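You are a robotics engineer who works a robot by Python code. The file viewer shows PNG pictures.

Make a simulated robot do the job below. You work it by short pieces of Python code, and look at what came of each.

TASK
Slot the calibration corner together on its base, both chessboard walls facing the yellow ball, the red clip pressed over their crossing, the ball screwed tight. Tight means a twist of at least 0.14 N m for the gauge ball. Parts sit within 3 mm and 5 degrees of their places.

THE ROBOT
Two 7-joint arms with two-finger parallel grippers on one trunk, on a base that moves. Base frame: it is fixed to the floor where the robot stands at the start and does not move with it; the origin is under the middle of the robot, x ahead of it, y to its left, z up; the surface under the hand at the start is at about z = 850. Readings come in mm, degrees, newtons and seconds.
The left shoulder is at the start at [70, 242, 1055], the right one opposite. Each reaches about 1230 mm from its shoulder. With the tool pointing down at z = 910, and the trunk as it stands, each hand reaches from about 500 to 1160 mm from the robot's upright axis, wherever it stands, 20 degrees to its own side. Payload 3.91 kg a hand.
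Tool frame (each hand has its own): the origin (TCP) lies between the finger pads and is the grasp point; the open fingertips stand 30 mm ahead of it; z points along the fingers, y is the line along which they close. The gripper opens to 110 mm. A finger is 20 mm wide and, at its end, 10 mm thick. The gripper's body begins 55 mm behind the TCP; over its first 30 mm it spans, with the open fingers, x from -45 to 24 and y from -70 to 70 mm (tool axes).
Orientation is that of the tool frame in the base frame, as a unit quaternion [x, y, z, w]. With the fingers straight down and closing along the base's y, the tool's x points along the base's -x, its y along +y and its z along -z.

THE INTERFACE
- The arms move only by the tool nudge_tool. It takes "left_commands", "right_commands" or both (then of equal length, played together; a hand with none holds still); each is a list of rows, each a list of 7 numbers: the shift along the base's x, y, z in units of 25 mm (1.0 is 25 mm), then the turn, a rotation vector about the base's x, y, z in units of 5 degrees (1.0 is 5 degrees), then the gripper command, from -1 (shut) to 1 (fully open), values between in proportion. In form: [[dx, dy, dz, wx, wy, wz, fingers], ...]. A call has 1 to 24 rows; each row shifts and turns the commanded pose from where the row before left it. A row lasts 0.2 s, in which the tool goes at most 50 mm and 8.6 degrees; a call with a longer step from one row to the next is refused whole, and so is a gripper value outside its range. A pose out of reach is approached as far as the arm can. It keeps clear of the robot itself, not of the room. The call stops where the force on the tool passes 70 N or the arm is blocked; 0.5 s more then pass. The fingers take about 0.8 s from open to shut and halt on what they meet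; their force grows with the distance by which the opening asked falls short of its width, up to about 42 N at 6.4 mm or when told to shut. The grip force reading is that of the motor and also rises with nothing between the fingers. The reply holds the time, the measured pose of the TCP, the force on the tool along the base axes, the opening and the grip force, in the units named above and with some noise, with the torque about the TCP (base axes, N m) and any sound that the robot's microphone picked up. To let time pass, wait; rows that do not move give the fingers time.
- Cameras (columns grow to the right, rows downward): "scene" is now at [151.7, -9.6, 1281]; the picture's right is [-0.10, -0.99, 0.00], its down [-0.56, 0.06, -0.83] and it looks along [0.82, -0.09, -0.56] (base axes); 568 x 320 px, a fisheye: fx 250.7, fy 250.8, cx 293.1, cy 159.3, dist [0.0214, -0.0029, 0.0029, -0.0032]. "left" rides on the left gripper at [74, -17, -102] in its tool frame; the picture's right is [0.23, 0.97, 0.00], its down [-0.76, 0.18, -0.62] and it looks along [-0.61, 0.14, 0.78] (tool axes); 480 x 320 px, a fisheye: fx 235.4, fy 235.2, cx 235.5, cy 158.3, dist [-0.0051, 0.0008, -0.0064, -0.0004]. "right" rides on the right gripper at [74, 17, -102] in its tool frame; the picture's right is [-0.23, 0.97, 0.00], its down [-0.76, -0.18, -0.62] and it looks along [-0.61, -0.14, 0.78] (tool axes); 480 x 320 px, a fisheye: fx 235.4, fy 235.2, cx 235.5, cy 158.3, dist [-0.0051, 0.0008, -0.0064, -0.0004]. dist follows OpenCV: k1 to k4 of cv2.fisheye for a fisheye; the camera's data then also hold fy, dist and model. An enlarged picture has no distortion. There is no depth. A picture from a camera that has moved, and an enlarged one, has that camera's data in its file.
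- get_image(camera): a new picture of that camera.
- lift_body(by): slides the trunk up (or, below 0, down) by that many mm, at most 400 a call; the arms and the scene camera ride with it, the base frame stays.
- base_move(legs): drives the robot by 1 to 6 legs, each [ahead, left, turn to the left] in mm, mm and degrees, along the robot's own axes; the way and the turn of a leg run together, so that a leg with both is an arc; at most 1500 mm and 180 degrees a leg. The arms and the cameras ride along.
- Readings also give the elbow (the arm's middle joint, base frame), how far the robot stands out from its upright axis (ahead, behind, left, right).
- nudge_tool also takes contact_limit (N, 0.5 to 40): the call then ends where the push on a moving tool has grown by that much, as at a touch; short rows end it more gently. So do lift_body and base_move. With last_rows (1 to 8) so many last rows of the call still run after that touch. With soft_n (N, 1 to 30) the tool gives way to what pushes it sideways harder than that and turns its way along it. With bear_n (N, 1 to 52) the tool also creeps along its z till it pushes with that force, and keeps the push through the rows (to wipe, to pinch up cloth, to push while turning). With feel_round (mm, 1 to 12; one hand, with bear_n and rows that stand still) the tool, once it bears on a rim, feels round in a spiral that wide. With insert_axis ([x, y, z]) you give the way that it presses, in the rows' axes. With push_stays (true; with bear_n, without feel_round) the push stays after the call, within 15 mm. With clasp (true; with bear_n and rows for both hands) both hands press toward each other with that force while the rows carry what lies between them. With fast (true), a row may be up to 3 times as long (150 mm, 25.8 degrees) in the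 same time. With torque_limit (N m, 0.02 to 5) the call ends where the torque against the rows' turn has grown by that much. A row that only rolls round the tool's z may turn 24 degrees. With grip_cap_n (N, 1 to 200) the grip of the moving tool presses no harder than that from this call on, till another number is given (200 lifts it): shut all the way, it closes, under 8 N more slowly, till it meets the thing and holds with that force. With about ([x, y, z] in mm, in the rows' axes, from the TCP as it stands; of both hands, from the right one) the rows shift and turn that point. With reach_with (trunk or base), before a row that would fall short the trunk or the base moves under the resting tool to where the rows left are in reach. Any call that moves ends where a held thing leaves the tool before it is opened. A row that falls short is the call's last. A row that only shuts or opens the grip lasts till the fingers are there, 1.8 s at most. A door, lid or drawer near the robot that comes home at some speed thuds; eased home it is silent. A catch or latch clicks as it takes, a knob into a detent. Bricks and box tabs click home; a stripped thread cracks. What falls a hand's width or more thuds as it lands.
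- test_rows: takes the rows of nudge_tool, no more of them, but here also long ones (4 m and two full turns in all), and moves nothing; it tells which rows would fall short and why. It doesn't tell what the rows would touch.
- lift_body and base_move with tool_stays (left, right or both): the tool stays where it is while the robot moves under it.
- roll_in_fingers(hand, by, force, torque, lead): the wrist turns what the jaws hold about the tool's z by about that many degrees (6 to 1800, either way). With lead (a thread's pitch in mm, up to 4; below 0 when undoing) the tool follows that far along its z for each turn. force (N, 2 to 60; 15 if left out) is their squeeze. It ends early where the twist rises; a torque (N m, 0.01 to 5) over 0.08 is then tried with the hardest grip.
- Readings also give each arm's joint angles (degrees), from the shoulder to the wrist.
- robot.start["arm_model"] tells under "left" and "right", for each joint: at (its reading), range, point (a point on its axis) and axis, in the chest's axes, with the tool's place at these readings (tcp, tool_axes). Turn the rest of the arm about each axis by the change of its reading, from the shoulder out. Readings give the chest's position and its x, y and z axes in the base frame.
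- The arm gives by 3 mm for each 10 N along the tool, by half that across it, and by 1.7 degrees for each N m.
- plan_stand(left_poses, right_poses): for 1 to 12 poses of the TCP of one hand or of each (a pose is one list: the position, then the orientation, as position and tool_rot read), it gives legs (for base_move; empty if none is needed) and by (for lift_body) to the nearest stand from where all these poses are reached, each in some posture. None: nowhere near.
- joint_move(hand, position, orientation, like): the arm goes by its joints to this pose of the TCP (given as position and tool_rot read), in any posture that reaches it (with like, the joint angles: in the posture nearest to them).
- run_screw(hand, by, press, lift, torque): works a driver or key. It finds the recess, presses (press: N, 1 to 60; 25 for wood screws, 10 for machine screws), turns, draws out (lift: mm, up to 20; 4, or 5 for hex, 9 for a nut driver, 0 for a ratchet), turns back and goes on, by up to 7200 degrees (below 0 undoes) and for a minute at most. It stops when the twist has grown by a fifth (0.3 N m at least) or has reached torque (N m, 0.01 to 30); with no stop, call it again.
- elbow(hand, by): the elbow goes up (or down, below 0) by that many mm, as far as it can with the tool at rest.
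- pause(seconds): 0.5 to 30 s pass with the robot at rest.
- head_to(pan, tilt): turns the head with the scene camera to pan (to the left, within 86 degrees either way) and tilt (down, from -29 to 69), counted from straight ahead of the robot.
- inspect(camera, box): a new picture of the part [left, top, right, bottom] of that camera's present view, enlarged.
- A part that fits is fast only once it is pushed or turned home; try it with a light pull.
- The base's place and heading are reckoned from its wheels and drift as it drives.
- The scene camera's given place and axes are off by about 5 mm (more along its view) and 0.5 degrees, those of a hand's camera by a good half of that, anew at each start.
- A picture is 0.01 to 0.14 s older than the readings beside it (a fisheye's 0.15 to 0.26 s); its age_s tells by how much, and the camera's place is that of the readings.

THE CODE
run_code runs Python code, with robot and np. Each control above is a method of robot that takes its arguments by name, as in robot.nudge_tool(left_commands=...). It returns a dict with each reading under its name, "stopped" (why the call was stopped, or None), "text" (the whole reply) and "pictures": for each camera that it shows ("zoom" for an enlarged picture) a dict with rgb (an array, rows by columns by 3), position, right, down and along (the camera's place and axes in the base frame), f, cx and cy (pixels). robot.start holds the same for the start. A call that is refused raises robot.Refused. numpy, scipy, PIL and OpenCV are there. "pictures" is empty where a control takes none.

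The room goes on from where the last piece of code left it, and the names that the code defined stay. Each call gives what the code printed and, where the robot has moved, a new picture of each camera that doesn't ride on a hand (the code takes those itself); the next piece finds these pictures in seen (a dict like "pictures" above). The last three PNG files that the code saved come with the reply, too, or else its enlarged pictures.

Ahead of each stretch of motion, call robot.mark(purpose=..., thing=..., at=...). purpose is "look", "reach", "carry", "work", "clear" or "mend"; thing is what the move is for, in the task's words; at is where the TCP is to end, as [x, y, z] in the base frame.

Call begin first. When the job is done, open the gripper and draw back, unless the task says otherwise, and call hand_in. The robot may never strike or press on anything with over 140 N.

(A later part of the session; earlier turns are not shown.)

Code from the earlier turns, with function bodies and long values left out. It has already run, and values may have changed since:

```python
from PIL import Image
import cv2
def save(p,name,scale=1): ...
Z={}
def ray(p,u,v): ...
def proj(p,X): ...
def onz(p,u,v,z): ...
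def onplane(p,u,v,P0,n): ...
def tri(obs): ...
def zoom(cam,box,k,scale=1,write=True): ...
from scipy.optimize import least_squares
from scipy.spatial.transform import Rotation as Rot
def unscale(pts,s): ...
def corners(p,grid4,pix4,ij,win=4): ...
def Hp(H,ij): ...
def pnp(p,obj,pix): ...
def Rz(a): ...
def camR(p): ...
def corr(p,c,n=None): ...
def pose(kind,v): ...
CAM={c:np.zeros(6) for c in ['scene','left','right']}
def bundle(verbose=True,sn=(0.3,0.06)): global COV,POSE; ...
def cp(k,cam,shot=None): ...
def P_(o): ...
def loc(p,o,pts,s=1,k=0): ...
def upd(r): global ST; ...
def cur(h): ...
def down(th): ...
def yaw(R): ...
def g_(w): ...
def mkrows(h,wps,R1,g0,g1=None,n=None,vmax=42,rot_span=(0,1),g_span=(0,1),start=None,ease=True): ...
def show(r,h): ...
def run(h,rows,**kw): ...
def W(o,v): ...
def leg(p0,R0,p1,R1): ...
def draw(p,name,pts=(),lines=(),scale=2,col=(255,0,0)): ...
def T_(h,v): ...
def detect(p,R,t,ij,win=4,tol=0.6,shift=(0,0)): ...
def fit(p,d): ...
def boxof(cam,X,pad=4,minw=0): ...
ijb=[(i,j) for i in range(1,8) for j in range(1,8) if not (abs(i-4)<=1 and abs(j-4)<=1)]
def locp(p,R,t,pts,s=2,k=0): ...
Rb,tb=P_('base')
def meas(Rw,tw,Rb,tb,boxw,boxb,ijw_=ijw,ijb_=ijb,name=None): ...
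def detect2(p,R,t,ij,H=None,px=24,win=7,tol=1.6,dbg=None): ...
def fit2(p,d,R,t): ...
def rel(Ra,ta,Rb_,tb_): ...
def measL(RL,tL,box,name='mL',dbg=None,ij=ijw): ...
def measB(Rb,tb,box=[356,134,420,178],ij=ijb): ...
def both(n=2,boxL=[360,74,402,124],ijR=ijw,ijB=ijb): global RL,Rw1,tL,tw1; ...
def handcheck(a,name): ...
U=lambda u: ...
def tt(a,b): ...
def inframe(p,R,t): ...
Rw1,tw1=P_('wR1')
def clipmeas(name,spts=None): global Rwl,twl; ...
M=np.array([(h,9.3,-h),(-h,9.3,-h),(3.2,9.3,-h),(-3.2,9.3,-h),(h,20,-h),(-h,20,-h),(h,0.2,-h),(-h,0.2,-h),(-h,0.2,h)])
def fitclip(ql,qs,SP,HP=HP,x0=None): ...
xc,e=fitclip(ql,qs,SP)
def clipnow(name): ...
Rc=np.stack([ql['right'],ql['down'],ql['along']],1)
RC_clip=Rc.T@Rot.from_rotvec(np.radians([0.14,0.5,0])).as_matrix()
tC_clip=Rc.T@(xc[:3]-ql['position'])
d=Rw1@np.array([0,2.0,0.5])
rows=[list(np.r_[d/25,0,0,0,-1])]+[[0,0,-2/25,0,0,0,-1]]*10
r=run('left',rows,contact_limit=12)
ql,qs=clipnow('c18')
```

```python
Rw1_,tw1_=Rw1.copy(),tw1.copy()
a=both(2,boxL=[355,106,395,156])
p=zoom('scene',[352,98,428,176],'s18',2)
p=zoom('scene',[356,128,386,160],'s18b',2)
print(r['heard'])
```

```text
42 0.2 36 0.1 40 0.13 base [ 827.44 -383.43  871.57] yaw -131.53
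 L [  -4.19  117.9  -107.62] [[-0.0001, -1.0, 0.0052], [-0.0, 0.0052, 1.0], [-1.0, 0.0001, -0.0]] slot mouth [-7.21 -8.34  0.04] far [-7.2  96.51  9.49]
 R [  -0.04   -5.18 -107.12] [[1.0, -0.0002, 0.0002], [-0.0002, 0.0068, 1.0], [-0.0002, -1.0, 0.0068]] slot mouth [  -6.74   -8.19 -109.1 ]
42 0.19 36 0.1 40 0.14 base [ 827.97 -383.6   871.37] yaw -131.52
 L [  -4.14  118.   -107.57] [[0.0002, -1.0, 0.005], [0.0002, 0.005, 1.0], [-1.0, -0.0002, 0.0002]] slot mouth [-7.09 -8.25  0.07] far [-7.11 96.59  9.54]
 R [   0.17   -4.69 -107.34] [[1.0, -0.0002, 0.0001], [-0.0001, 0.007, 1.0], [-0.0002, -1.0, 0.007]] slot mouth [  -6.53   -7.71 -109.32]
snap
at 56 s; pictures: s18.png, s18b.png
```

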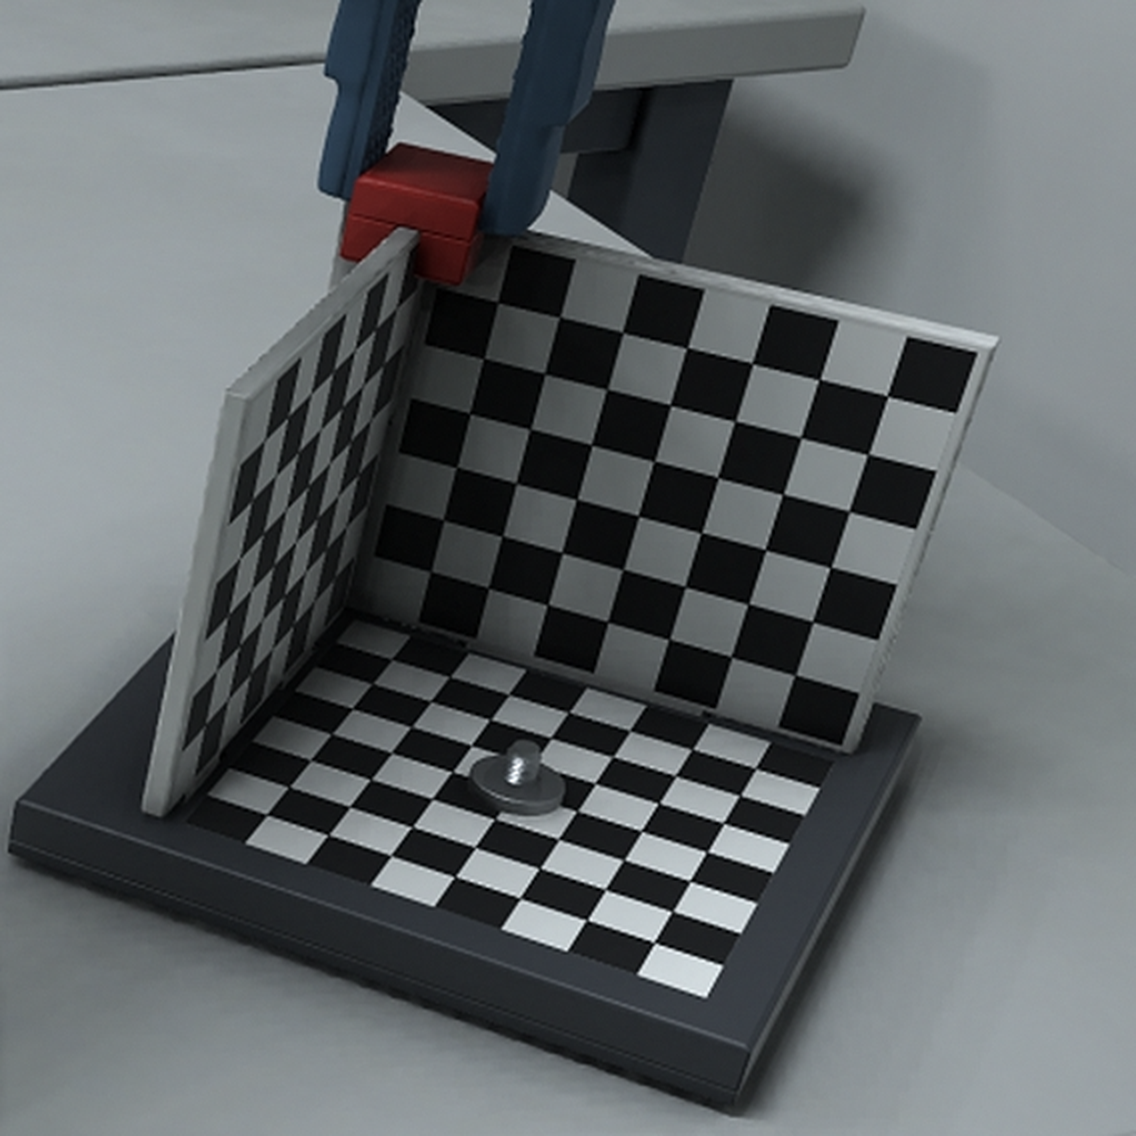

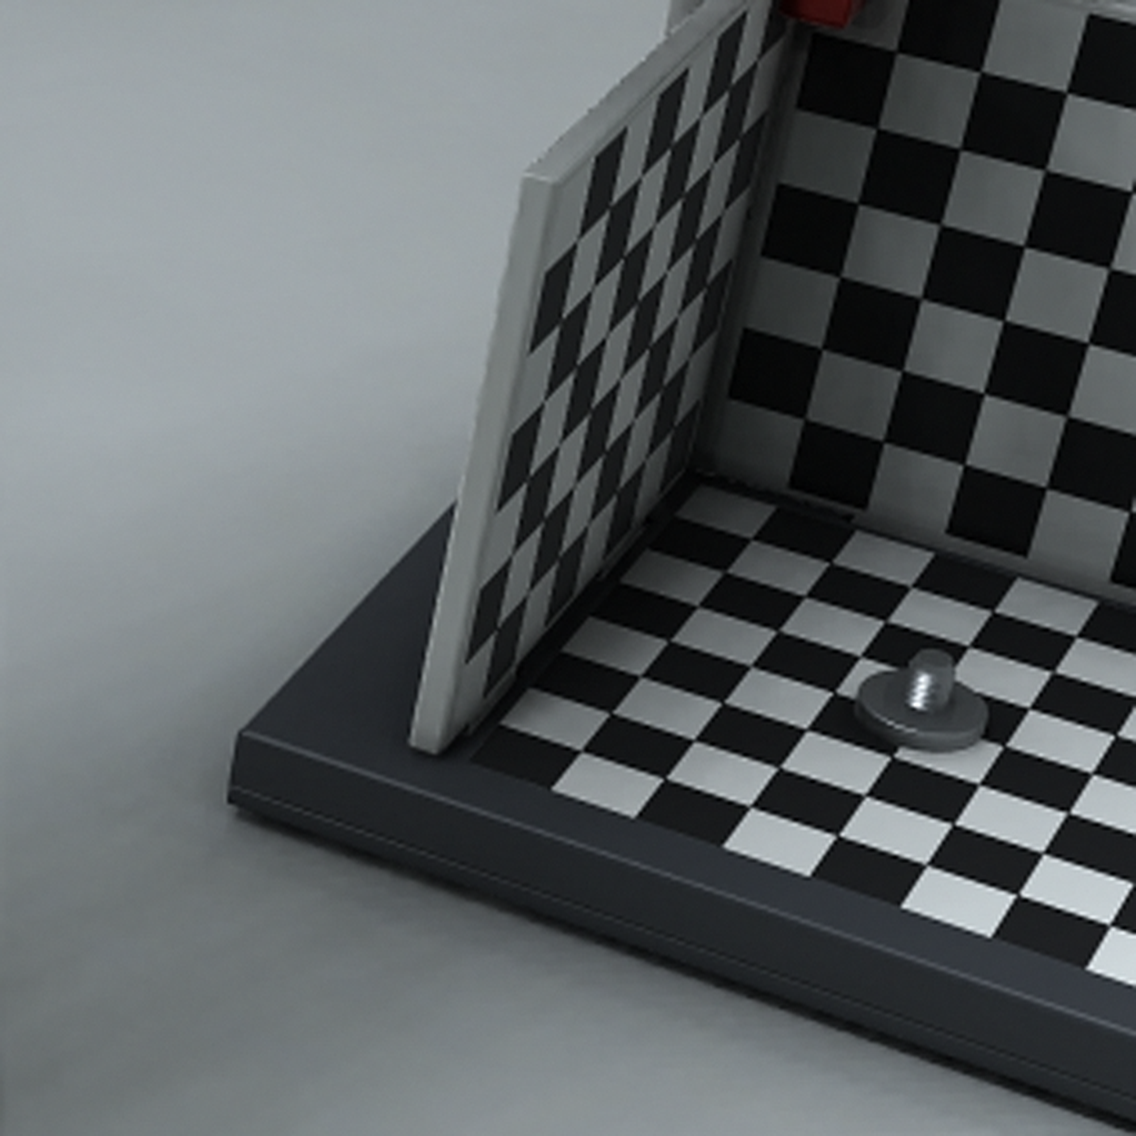

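```python
robot.mark(purpose='work',thing='red clip, light pull to check that it holds',at=[836,-384,1013])
d=Rw1_@np.array([0,-3.0,-0.6])
rows=[list(np.r_[d/25/3,0,0,0,-1])]*3+[[0,0,0,0,0,0,-1]]*3
r=run('left',rows,contact_limit=8)
ql,qs=clipnow('c19')
a=both(1,boxL=[355,106,395,156])
```

```text
left t 57.3 pos [ 835.7 -385.4 1014.4] yaw 138.67 zaxis [-0.0005, 0.0044, -1.0] F [-0.2, 1.0, -1.2] T [0.03, -0.01, 0.0] w 28.9 gf 42.1 stopped None
    left_mean force: [-0.5, 0.82, -1.45]
    right_mean force: [0.13, 0.17, 0.0]
left wall R 40 0.08 [ 832.63 -387.9   978.14]
scene wall R 40 0.13 [ 830.37 -386.53  979.04]
clip top [ -6.82 -15.36   3.24] foot [-6.83  5.64  3.26] rot [ 0.05 -0.06  0.02]
42 0.19 35 0.1 40 0.13 base [ 827.06 -383.22  871.94] yaw -131.53
 L [  -3.36  118.72 -110.31] [[-0.0002, -1.0, 0.0013], [-0.0034, 0.0013, 1.0], [-1.0, 0.0002, -0.0034]] slot mouth [-6.75 -7.94 -3.16] far [-6.77 96.87  6.7 ]
 R [   0.27   -4.69 -107.07] [[1.0, 0.0004, 0.0], [-0.0, 0.0015, 1.0], [0.0004, -1.0, 0.0015]] slot mouth [  -6.42   -7.7  -109.06]
at 57 s; pictures: scene, c19w.png, c19s.png, c19l.png
```

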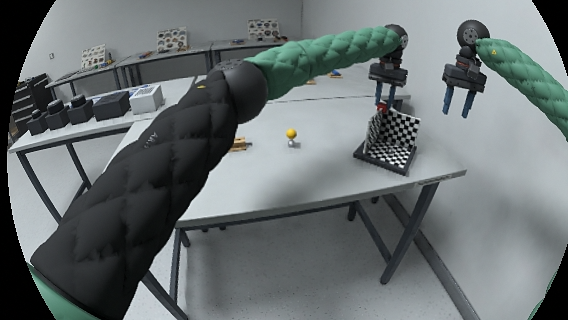

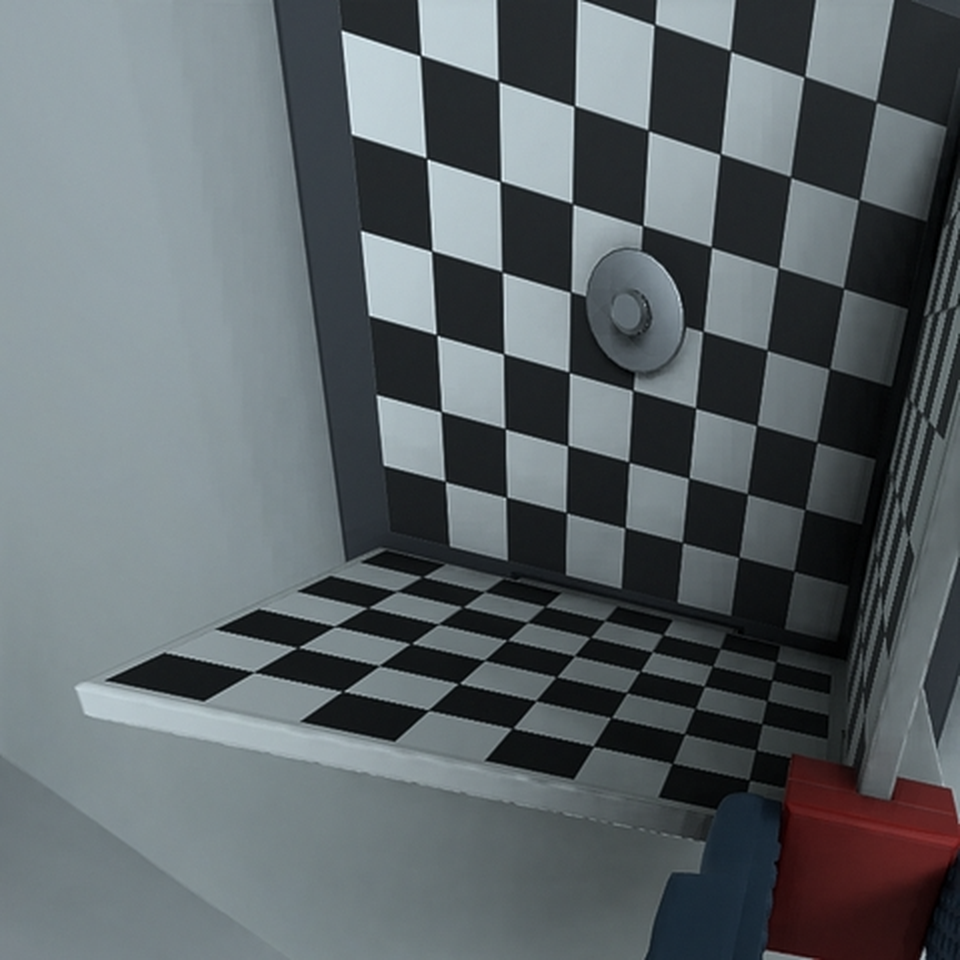

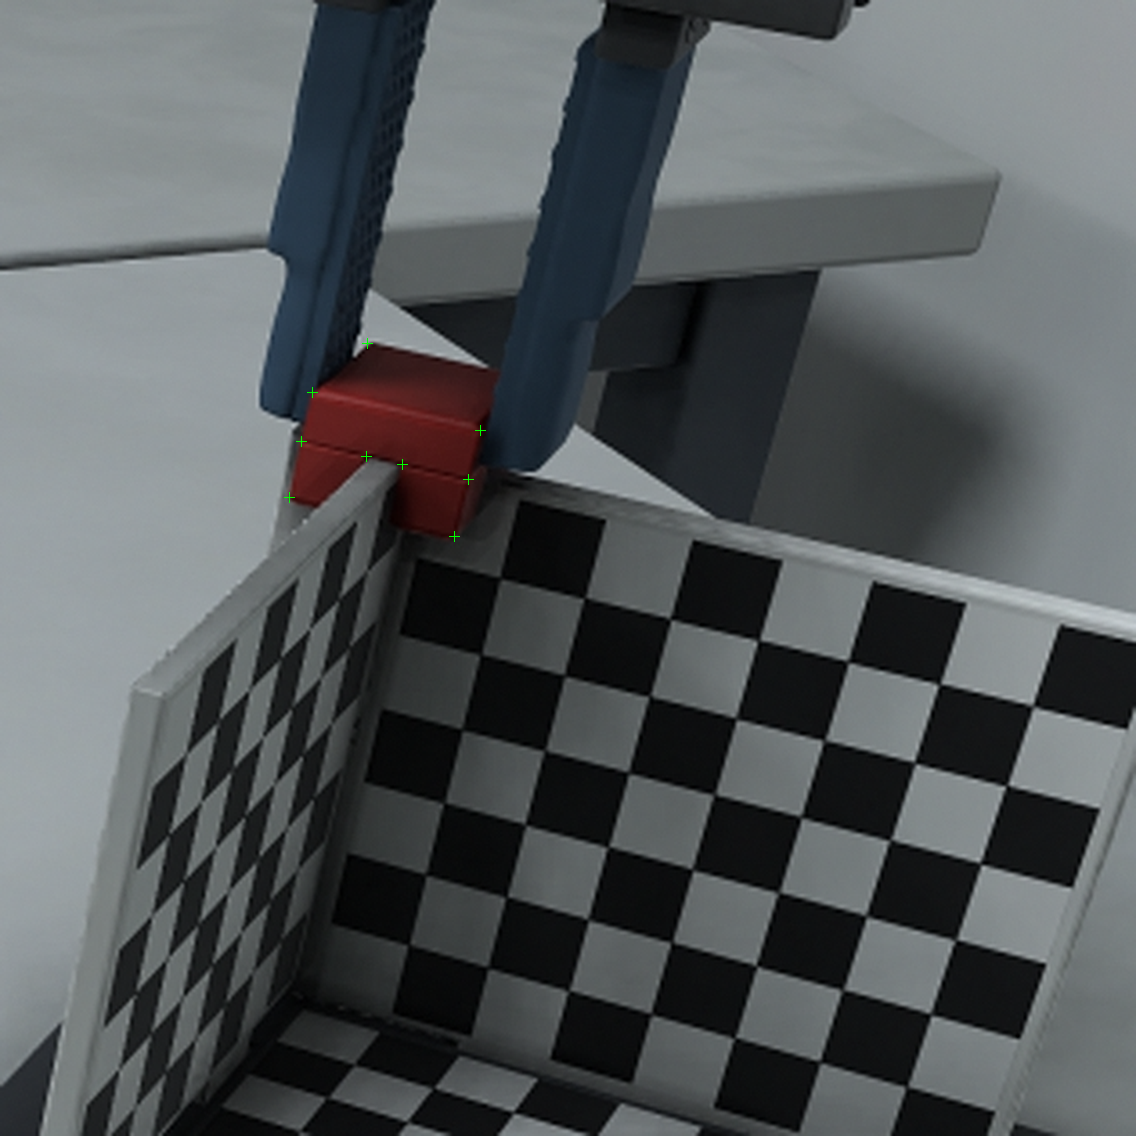

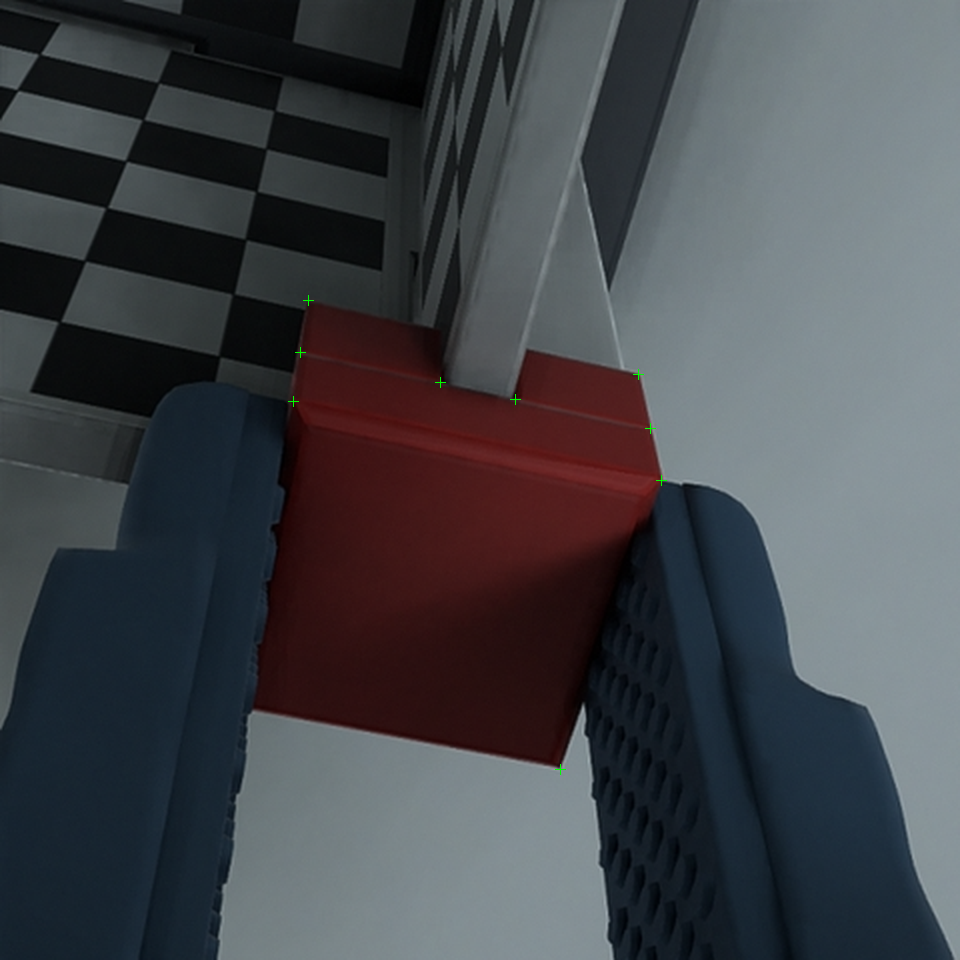

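```python
robot.mark(purpose='work',thing='red clip and wall pressed home',at=[836,-384,1009])
d=Rw1_@np.array([-0.3,1.5,-0.3])
rows=[list(np.r_[d/25,0,0,0,-1])]+[[0,0,-1.8/25,0,0,0,-1]]*7
r=run('left',rows,contact_limit=16)
a=both(1,boxL=[355,106,395,156])
ql,qs=clipnow('c20')
```

```text
left t 59.4 pos [ 836.2 -384.4 1011.3] yaw 138.67 zaxis [0.0014, 0.0037, -1.0] F [1.3, -0.3, 1.8] T [0.02, -0.02, 0.01] w 28.9 gf 42.1 stopped stopped in row 8 (left hand): the force on the tool changed by as much as was asked; the commanded pose now lies on the row's line, as far along as the tool got
42 0.2 36 0.11 41 0.14 base [ 826.92 -383.1   872.23] yaw -131.52
 L [  -3.67  118.89 -107.  ] [[-0.0001, -1.0, -0.0005], [-0.0032, -0.0005, 1.0], [-1.0, 0.0001, -0.0032]] slot mouth [-7.02 -7.97 -0.08] far [-7.05 96.83  9.97]
 R [   0.08   -4.69 -107.05] [[1.0, 0.0012, 0.0001], [-0.0001, 0.0003, 1.0], [0.0012, -1.0, 0.0003]] slot mouth [  -6.62   -7.7  -109.05]
Traceback (most recent call last):
  File "code48", line 7, in <module>
    ql,qs=clipnow('c20')
          ~~~~~~~^^^^^^^
  File "code43", line 6, in clipnow
    ql,qs,qw=clipmeas(name)
             ~~~~~~~~^^^^^^
  File "code40", line 10, in clipmeas
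    d=detect2(pw,Rwl,twl,ijw); Rwl,twl,e=fit2(pw,d,Rwl,twl); print('left wall R',len(d[0]),round(e,2),twl)
  File "code25", line 16, in detect2
    H2,m=cv2.findHomography(q[ok],q2[ok],cv2.RANSAC,tol)
         ~~~~~~~~~~~~~~~~~~^^^^^^^^^^^^^^^^^^^^^^^^^^^^^
cv2.error: OpenCV(4.12.0) /io/opencv/modules/calib3d/src/fundam.cpp:390: error: (-28:Unknown error code -28) The input arrays should have at least 4 corresponding point sets to calculate Homography in function 'findHomography'
at 59 s; pictures: scene, c20w.png
```

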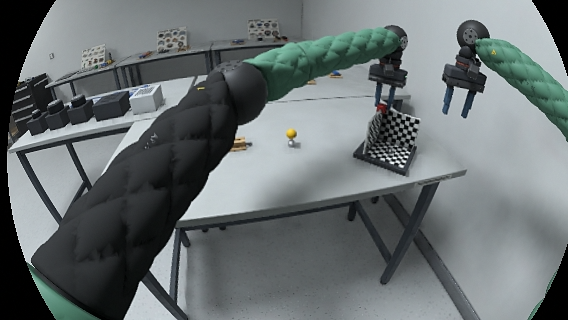

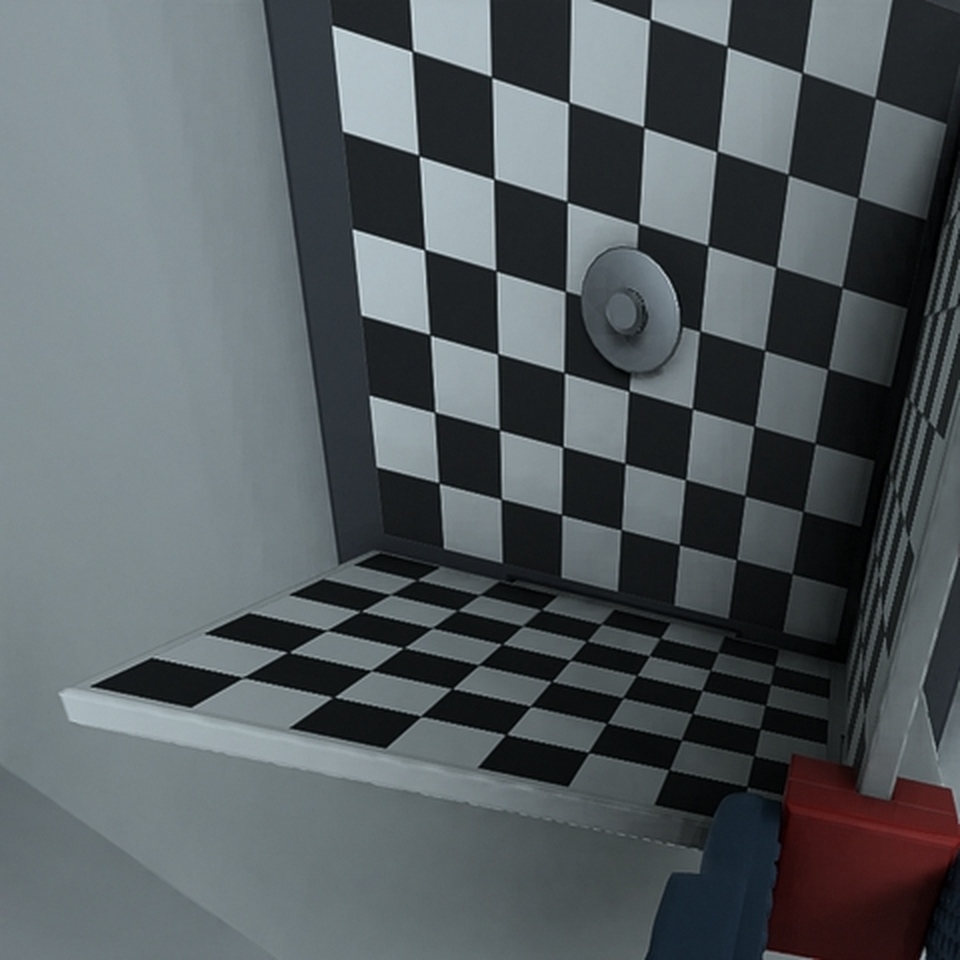

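```python
Rb2,tb2,nb,eb=measB(Rb,tb,[356,134,420,178])
ps=corr(zoom('scene',[378,142,398,162],'stud',2,write=False),CAM['scene'])
d=detect2(ps,Rb2,tb2,ijb); Rs,ts,e=fit2(ps,d,Rb2,tb2); print(len(d[0]),e,ts)
qs=inframe(ps,Rs,ts)
u=proj(qs,[(60,60,-8)])[0]; print(u)
x0,y0=int(u[0])-50,int(u[1])-50
Image.fromarray(ps['rgb'][y0:y0+100,x0:x0+100]).resize((900,900),Image.BICUBIC).save('stud_crop.png')
print(x0,y0,[ (z,((proj(qs,[(60,60,-z)])[0]-[x0,y0]+0.5)*9).round()) for z in (0,3,6,9,12,15)])
pw=corr(Z['c20w'],CAM['left'])
for dz in [(0,0,0),(1.5,-1.5,-1),(1,-2,-2)]:
    try:
        d=detect2(pw,Rb,tb+dz,ijb); Rl,tl,e=fit2(pw,d,Rb,tb+dz); print(len(d[0]),e,tl); break
    except Exception as ex: print('fail')
ql=inframe(pw,Rl,tl)
print('stud top',[onplane(ql,*U((620,313)),(0,0,-z),(0,0,1)) for z in (12,14)],'boss',onplane(ql,*U((631,309)),(0,0,-3),(0,0,1)))
save(Z['ball'],'ball.png',2)
```

```text
35 0.12264377003407986 [ 827.1  -383.15  872.19]
[305.88 269.17]
255 219 [(0, array([415., 628.])), (3, array([432., 564.])), (6, array([450., 499.])), (9, array([468., 434.])), (12, array([486., 369.])), (15, array([505., 304.]))]
31 0.1627445282027273 [ 827.1  -384.29  869.92]
stud top [array([ 60.38,  59.4 , -12.  ]), array([ 59.96,  59.46, -14.  ])] boss [59.95 60.38 -3.  ]
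at 59 s; pictures: stud_crop.png, ball.png
```

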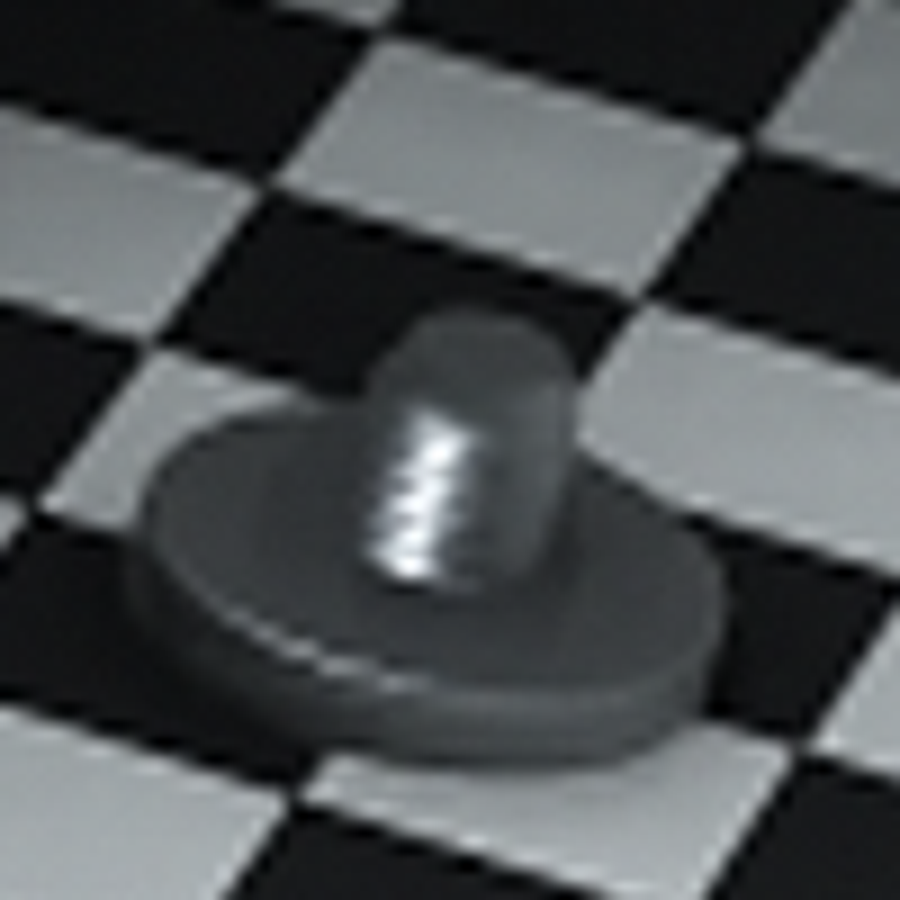

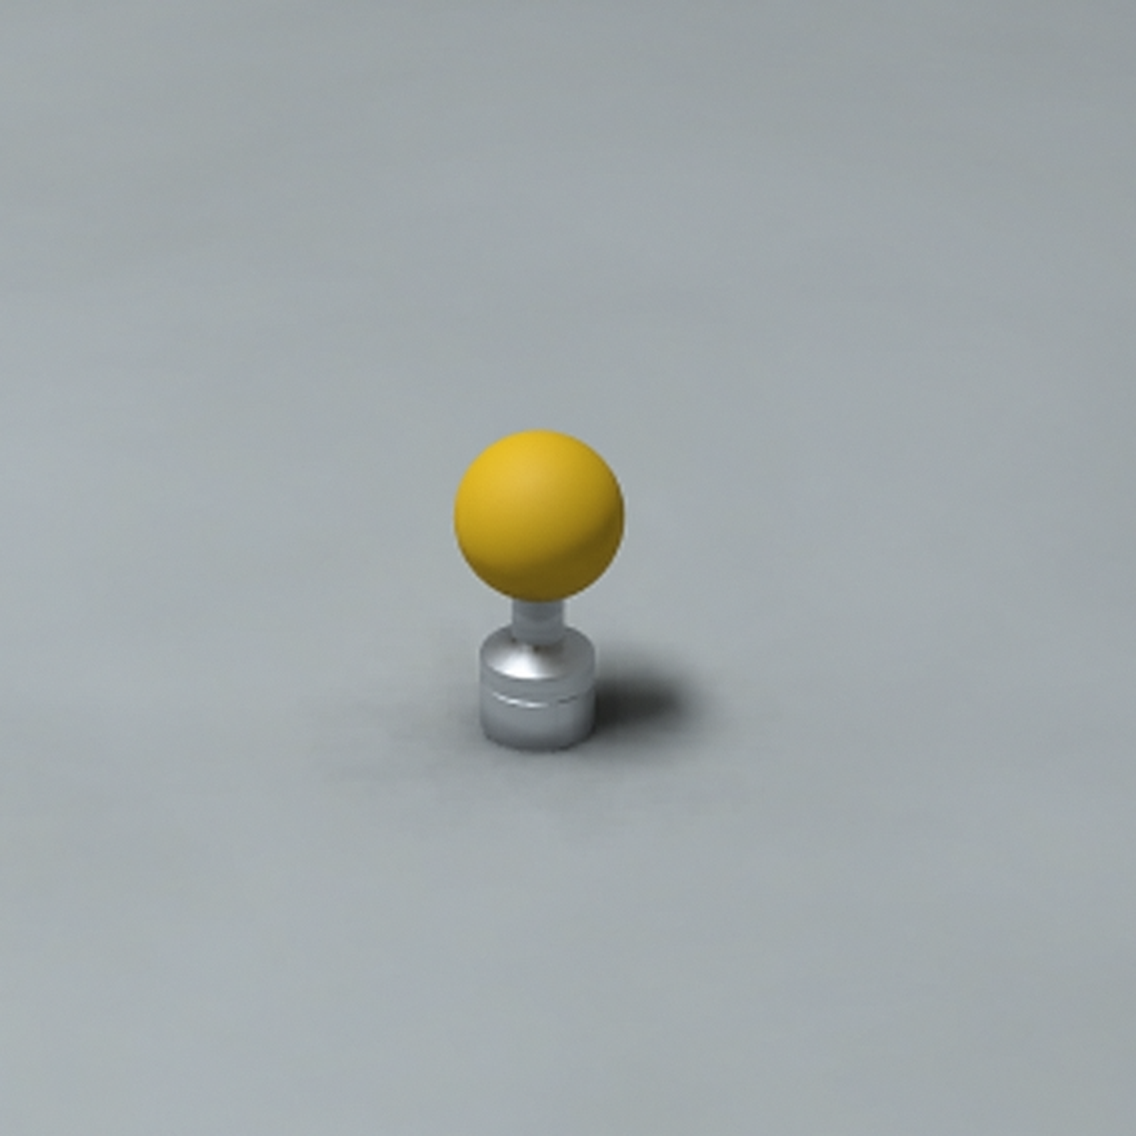

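```python
p0,R0=cur('left'); lpark=np.array([670,280,1090.])
robot.mark(purpose='clear',thing='red clip',at=lpark.tolist())
r=run('left',[[0,0,0,0,0,0,g_(46)]])
ball=np.array([840.5,-88.8,897.0]); gB=ball+[0,0,19.5]
rl=[[0,0,d/25,0,0,0,g_(46)] for d in (8,18)]+mkrows('left',[p0+[-10,35,62],[770,-80,1092],lpark],down(160),g_(46),start=(p0+[0,0,26],R0),n=20)
rl+=[[0,0,0,0,0,0,g_(46)]]*2
rr=[[0,0,0,0,0,0,g_(50)]]*6+mkrows('right',[[740,-340,1085],gB+[-22,-50,100],gB+[0,0,55]],down(180),g_(50),g_(54),n=18)
A=np.array(rr); B=np.array(rl); print(np.linalg.norm(A[:,:3],axis=1).max()*25,np.linalg.norm(B[:,:3],axis=1).max()*25)
PR=np.cumsum(A[:,:3]*25,0)+cur('right')[0]; PL=np.cumsum(B[:,:3]*25,0)+p0
print(np.c_[PR,np.linalg.norm((PR-PL)[:,:2],axis=1)][6:])
print(robot.test_rows(left_commands=rl,right_commands=rr)['text'])
```

```text
left t 60.1 pos [ 835.2 -385.1 1010. ] yaw 138.67 zaxis [-0.0005, 0.0044, -1.0] F [-0.3, 0.5, 0.4] T [-0.01, -0.01, -0.01] w 45.5 gf 0.0 stopped None
    left_mean force: [0.26, -0.18, 0.81]
    right_mean force: [-0.03, -0.11, -0.09]
34.256259382425505 43.13499662304034
[[ 657.35 -515.9  1073.45  289.56]
 [ 664.33 -502.04 1075.96  307.06]
 [ 675.09 -480.41 1079.1   318.28]
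 [ 689.26 -451.35 1082.05  323.32]
 [ 703.93 -420.45 1083.88  328.23]
 [ 718.26 -389.35 1084.74  334.66]
 [ 732.2  -358.05 1084.99  342.73]
 [ 745.65 -326.56 1084.55  352.31]
 [ 758.35 -295.04 1080.35  363.39]
 [ 770.34 -263.92 1072.61  376.16]
 [ 781.83 -233.39 1062.18  390.67]
 [ 793.04 -203.52 1049.69  406.85]
 [ 804.19 -174.34 1035.65  419.29]
 [ 815.57 -145.83 1020.45  423.53]
 [ 826.34 -120.49 1003.38  421.59]
 [ 833.77 -103.69  987.37  417.18]
 [ 838.41  -93.39  976.45  409.61]
 [ 840.5   -88.8   971.5   406.3 ]]
every row is in reach
at 60 s; pictures: scene
```

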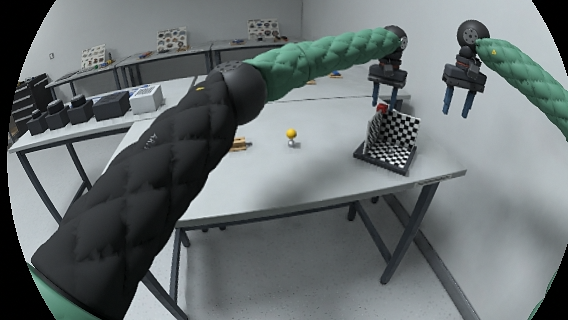

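```python
robot.mark(purpose='reach',thing='yellow gauge ball',at=gB.tolist())
r=upd(robot.nudge_tool(left_commands=rl,right_commands=rr)); show(r,'left'); show(r,'right'); print(r['right_joint angles'])
r=robot.get_image(camera='right'); Z['r21']=r['pictures']['right']; save(Z['r21'],'r21.png',2)
p=zoom('right',[180,40,300,160],'r21z',2)
p=zoom('scene',[270,108,318,156],'s21z',2)
```

```text
left t 66.1 pos [ 669.   279.  1090.1] yaw 159.85 zaxis [0.0075, -0.0034, -1.0] F [-0.8, 0.0, 0.0] T [-0.02, 0.01, 0.0] w 45.5 gf 0.1 stopped None
right t 66.1 pos [841.6 -89.8 971.9] yaw -179.89 zaxis [0.0, -0.002, -1.0] F [-0.5, 0.3, -0.7] T [-0.02, 0.05, 0.02] w 54.3 gf 0.1 stopped None
[100.7, 31.9, -92.5, 90.7, -81.4, 92.9, -121.4]
at 66 s; pictures: scene, r21.png, r21z.png, s21z.png
```

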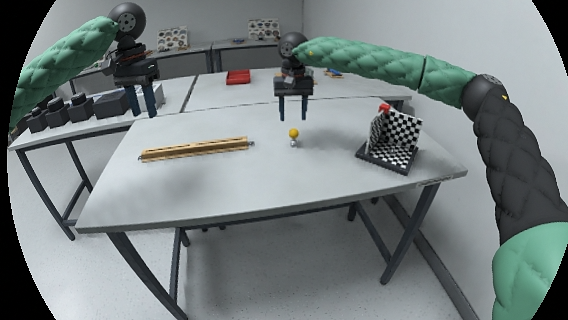

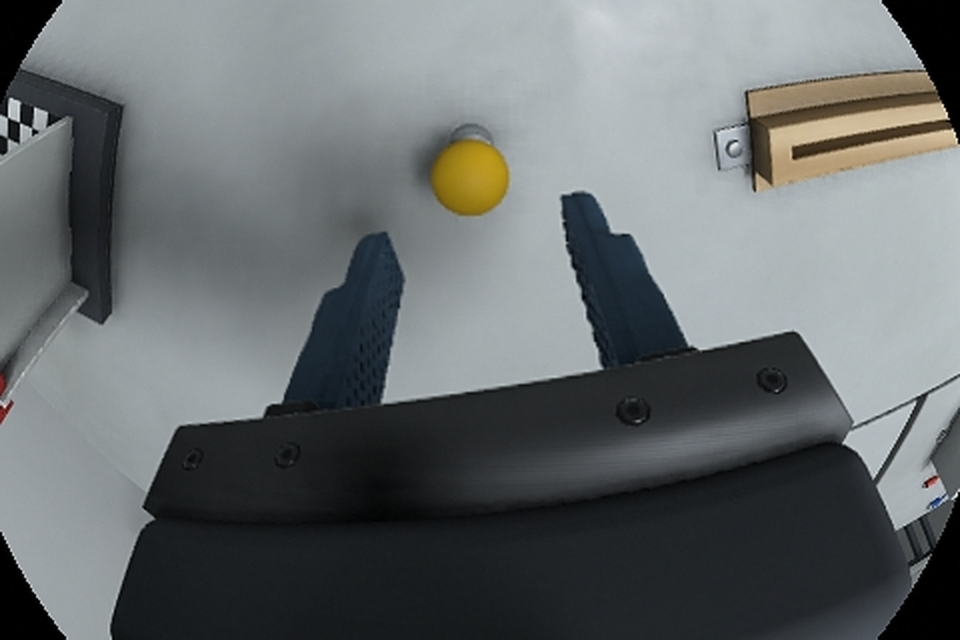

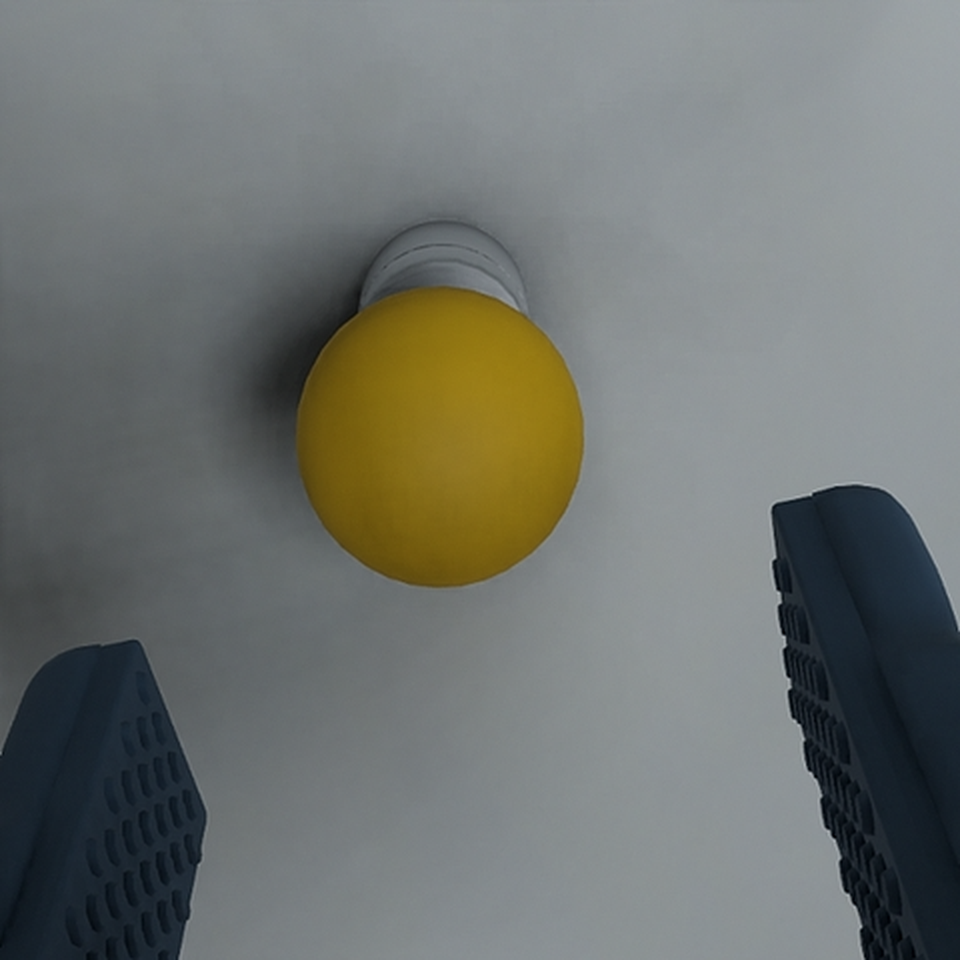

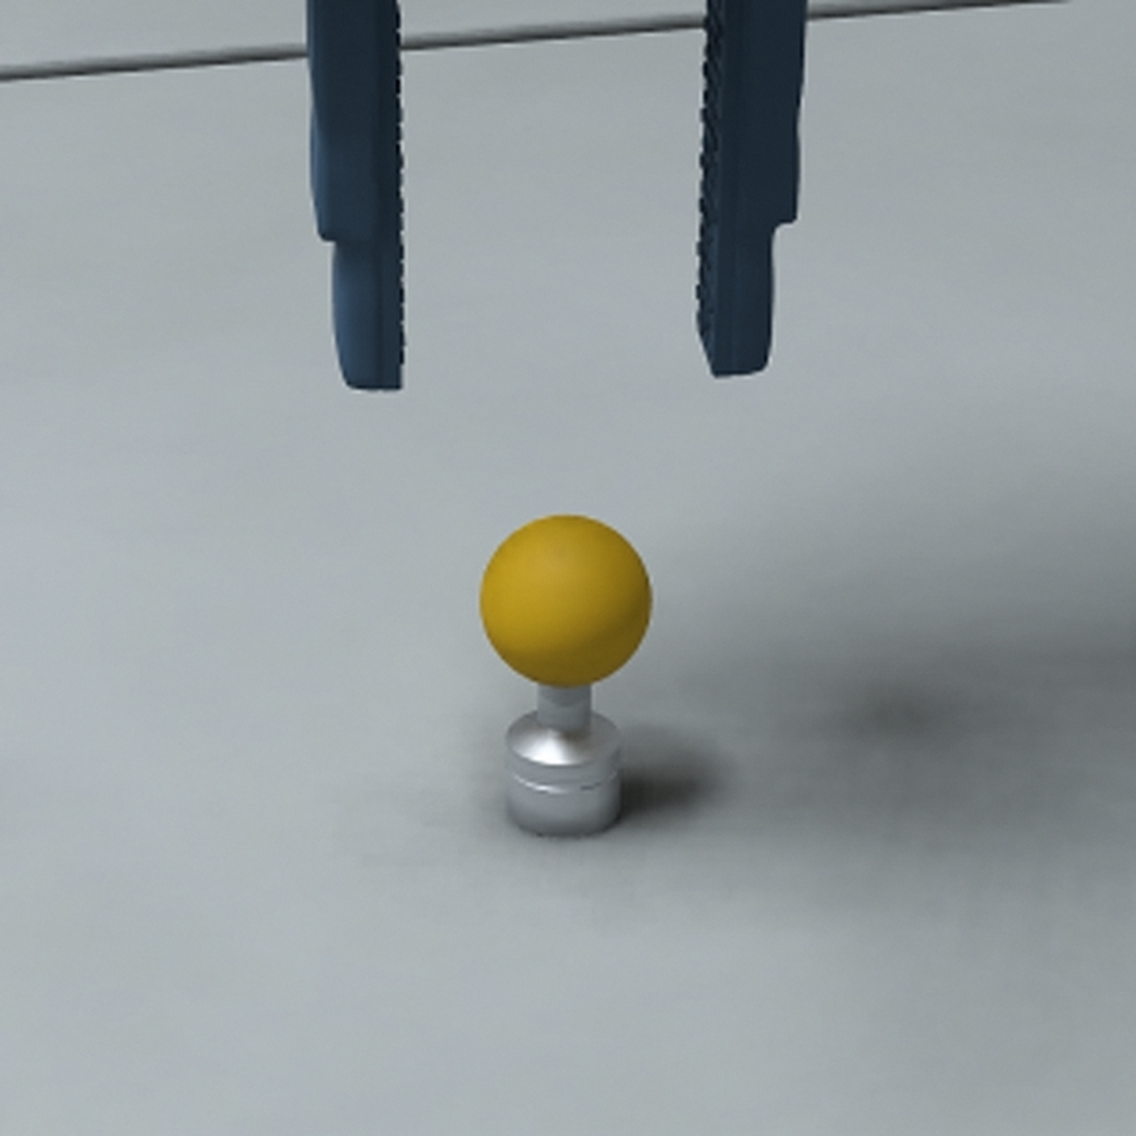

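```python
def ballfit(p):
    im=p['rgb'].astype(float); yv=(im[...,0]+im[...,1])/2-im[...,2]; s=yv/(im.sum(2)/3+10)
    m=(s>0.45).astype(np.uint8); n,lab,stt,_=cv2.connectedComponentsWithStats(m); k=1+np.argmax(stt[1:,4]); m=(lab==k).astype(np.uint8)
    c=max(cv2.findContours(m,cv2.RETR_EXTERNAL,cv2.CHAIN_APPROX_NONE)[0],key=len)[:,0].astype(float)
    cen=c.mean(0); c=c+0.4*(c-cen)/np.linalg.norm(c-cen,axis=1)[:,None]
    D=np.array([ray(p,*u) for u in c]); d0=D.mean(0); d0/=np.linalg.norm(d0)
    e1=np.cross(d0,[0.3,0.5,0.8]); e1/=np.linalg.norm(e1); e2=np.cross(d0,e1)
    def f(x):
        d=d0+x[0]*e1+x[1]*e2; d/=np.linalg.norm(d); return (np.arccos(np.clip(D@d,-1,1))-x[2])*p['f']
    s=least_squares(f,[0,0,np.percentile(np.arccos(D@d0),70)],loss='cauchy',f_scale=0.5); d=d0+s.x[0]*e1+s.x[1]*e2; d/=np.linalg.norm(d)
    return d,s.x[2],proj(p,p['position']+d*100)[0]
qs=corr(Z['s21z'],CAM['scene']); ql=corr(Z['r21z'],CAM['right']); pT,RT=cur('right')
dh,ah,uh=ballfit(ql); ds,as_,us=ballfit(qs)
Xb,e=tri([(ql,*uh),(qs,*us)]); print('ball',Xb,e,'radius',np.linalg.norm(Xb-ql['position'])*np.sin(ah),np.linalg.norm(Xb-qs['position'])*np.sin(as_),'tool',RT.inv().apply(Xb-pT))
F=np.array([tt(a_,b_) for a_,b_ in [((137,640),(715,377)),((206,818),(698,328)),((773,503),(402,388))]])
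print('by hand cam only, r=16',RT.inv().apply(ql['position']+dh*16/np.sin(ah)-pT))
print('fingers on z=30',[RT.inv().apply(onplane(ql,*U(u),T_('right',(0,0,30)),RT.as_matrix()[:,2])-pT) for u in [(137,640),(206,818),(773,503)]])
fc=(F[1]+F[2])/2; print('ball - finger centre',Xb-fc)
```

```text
ball [840.01 -88.68 897.17] [0.47 0.47] radius 15.916939271897464 15.758208879175463 tool [ 1.58  1.27 74.73]
[ 832.9  -114.14  945.23] [0.44 0.44] tool [  8.74 -24.27  26.72]
[ 852.06 -113.79  945.9 ] [0.56 0.56] tool [-10.41 -23.96  26.05]
[832.62 -57.97 945.25] [0.32 0.32] tool [ 8.91 31.91 26.58]
by hand cam only, r=16 [ 1.25  0.71 75.64]
fingers on z=30 [array([  7.09, -25.82,  30.  ]), array([-13.02, -25.85,  30.  ]), array([ 7.35, 31.91, 30.  ])]
ball - finger centre [ -2.33  -2.8  -48.41]
at 66 s; pictures: none, as the robot has not moved
```

```python
tgt=pT+[-2.4,-2.8,-58.7]
rows=mkrows('right',[pT+[-2.0,-2.4,-25],tgt],RT,g_(54),g_(44),vmax=16)
r=run('right',rows)
p=zoom('right',[180,60,300,180],'r22z',2)
p=zoom('scene',[270,108,318,156],'s22z',2)
```

```text
right t 67.8 pos [837.4 -91.3 911.5] yaw -179.89 zaxis [-0.002, -0.0, -1.0] F [1.4, 0.1, -0.2] T [-0.02, -0.06, 0.02] w 44.2 gf 0.0 stopped None
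at 68 s; pictures: scene, r22z.png, s22z.png
```

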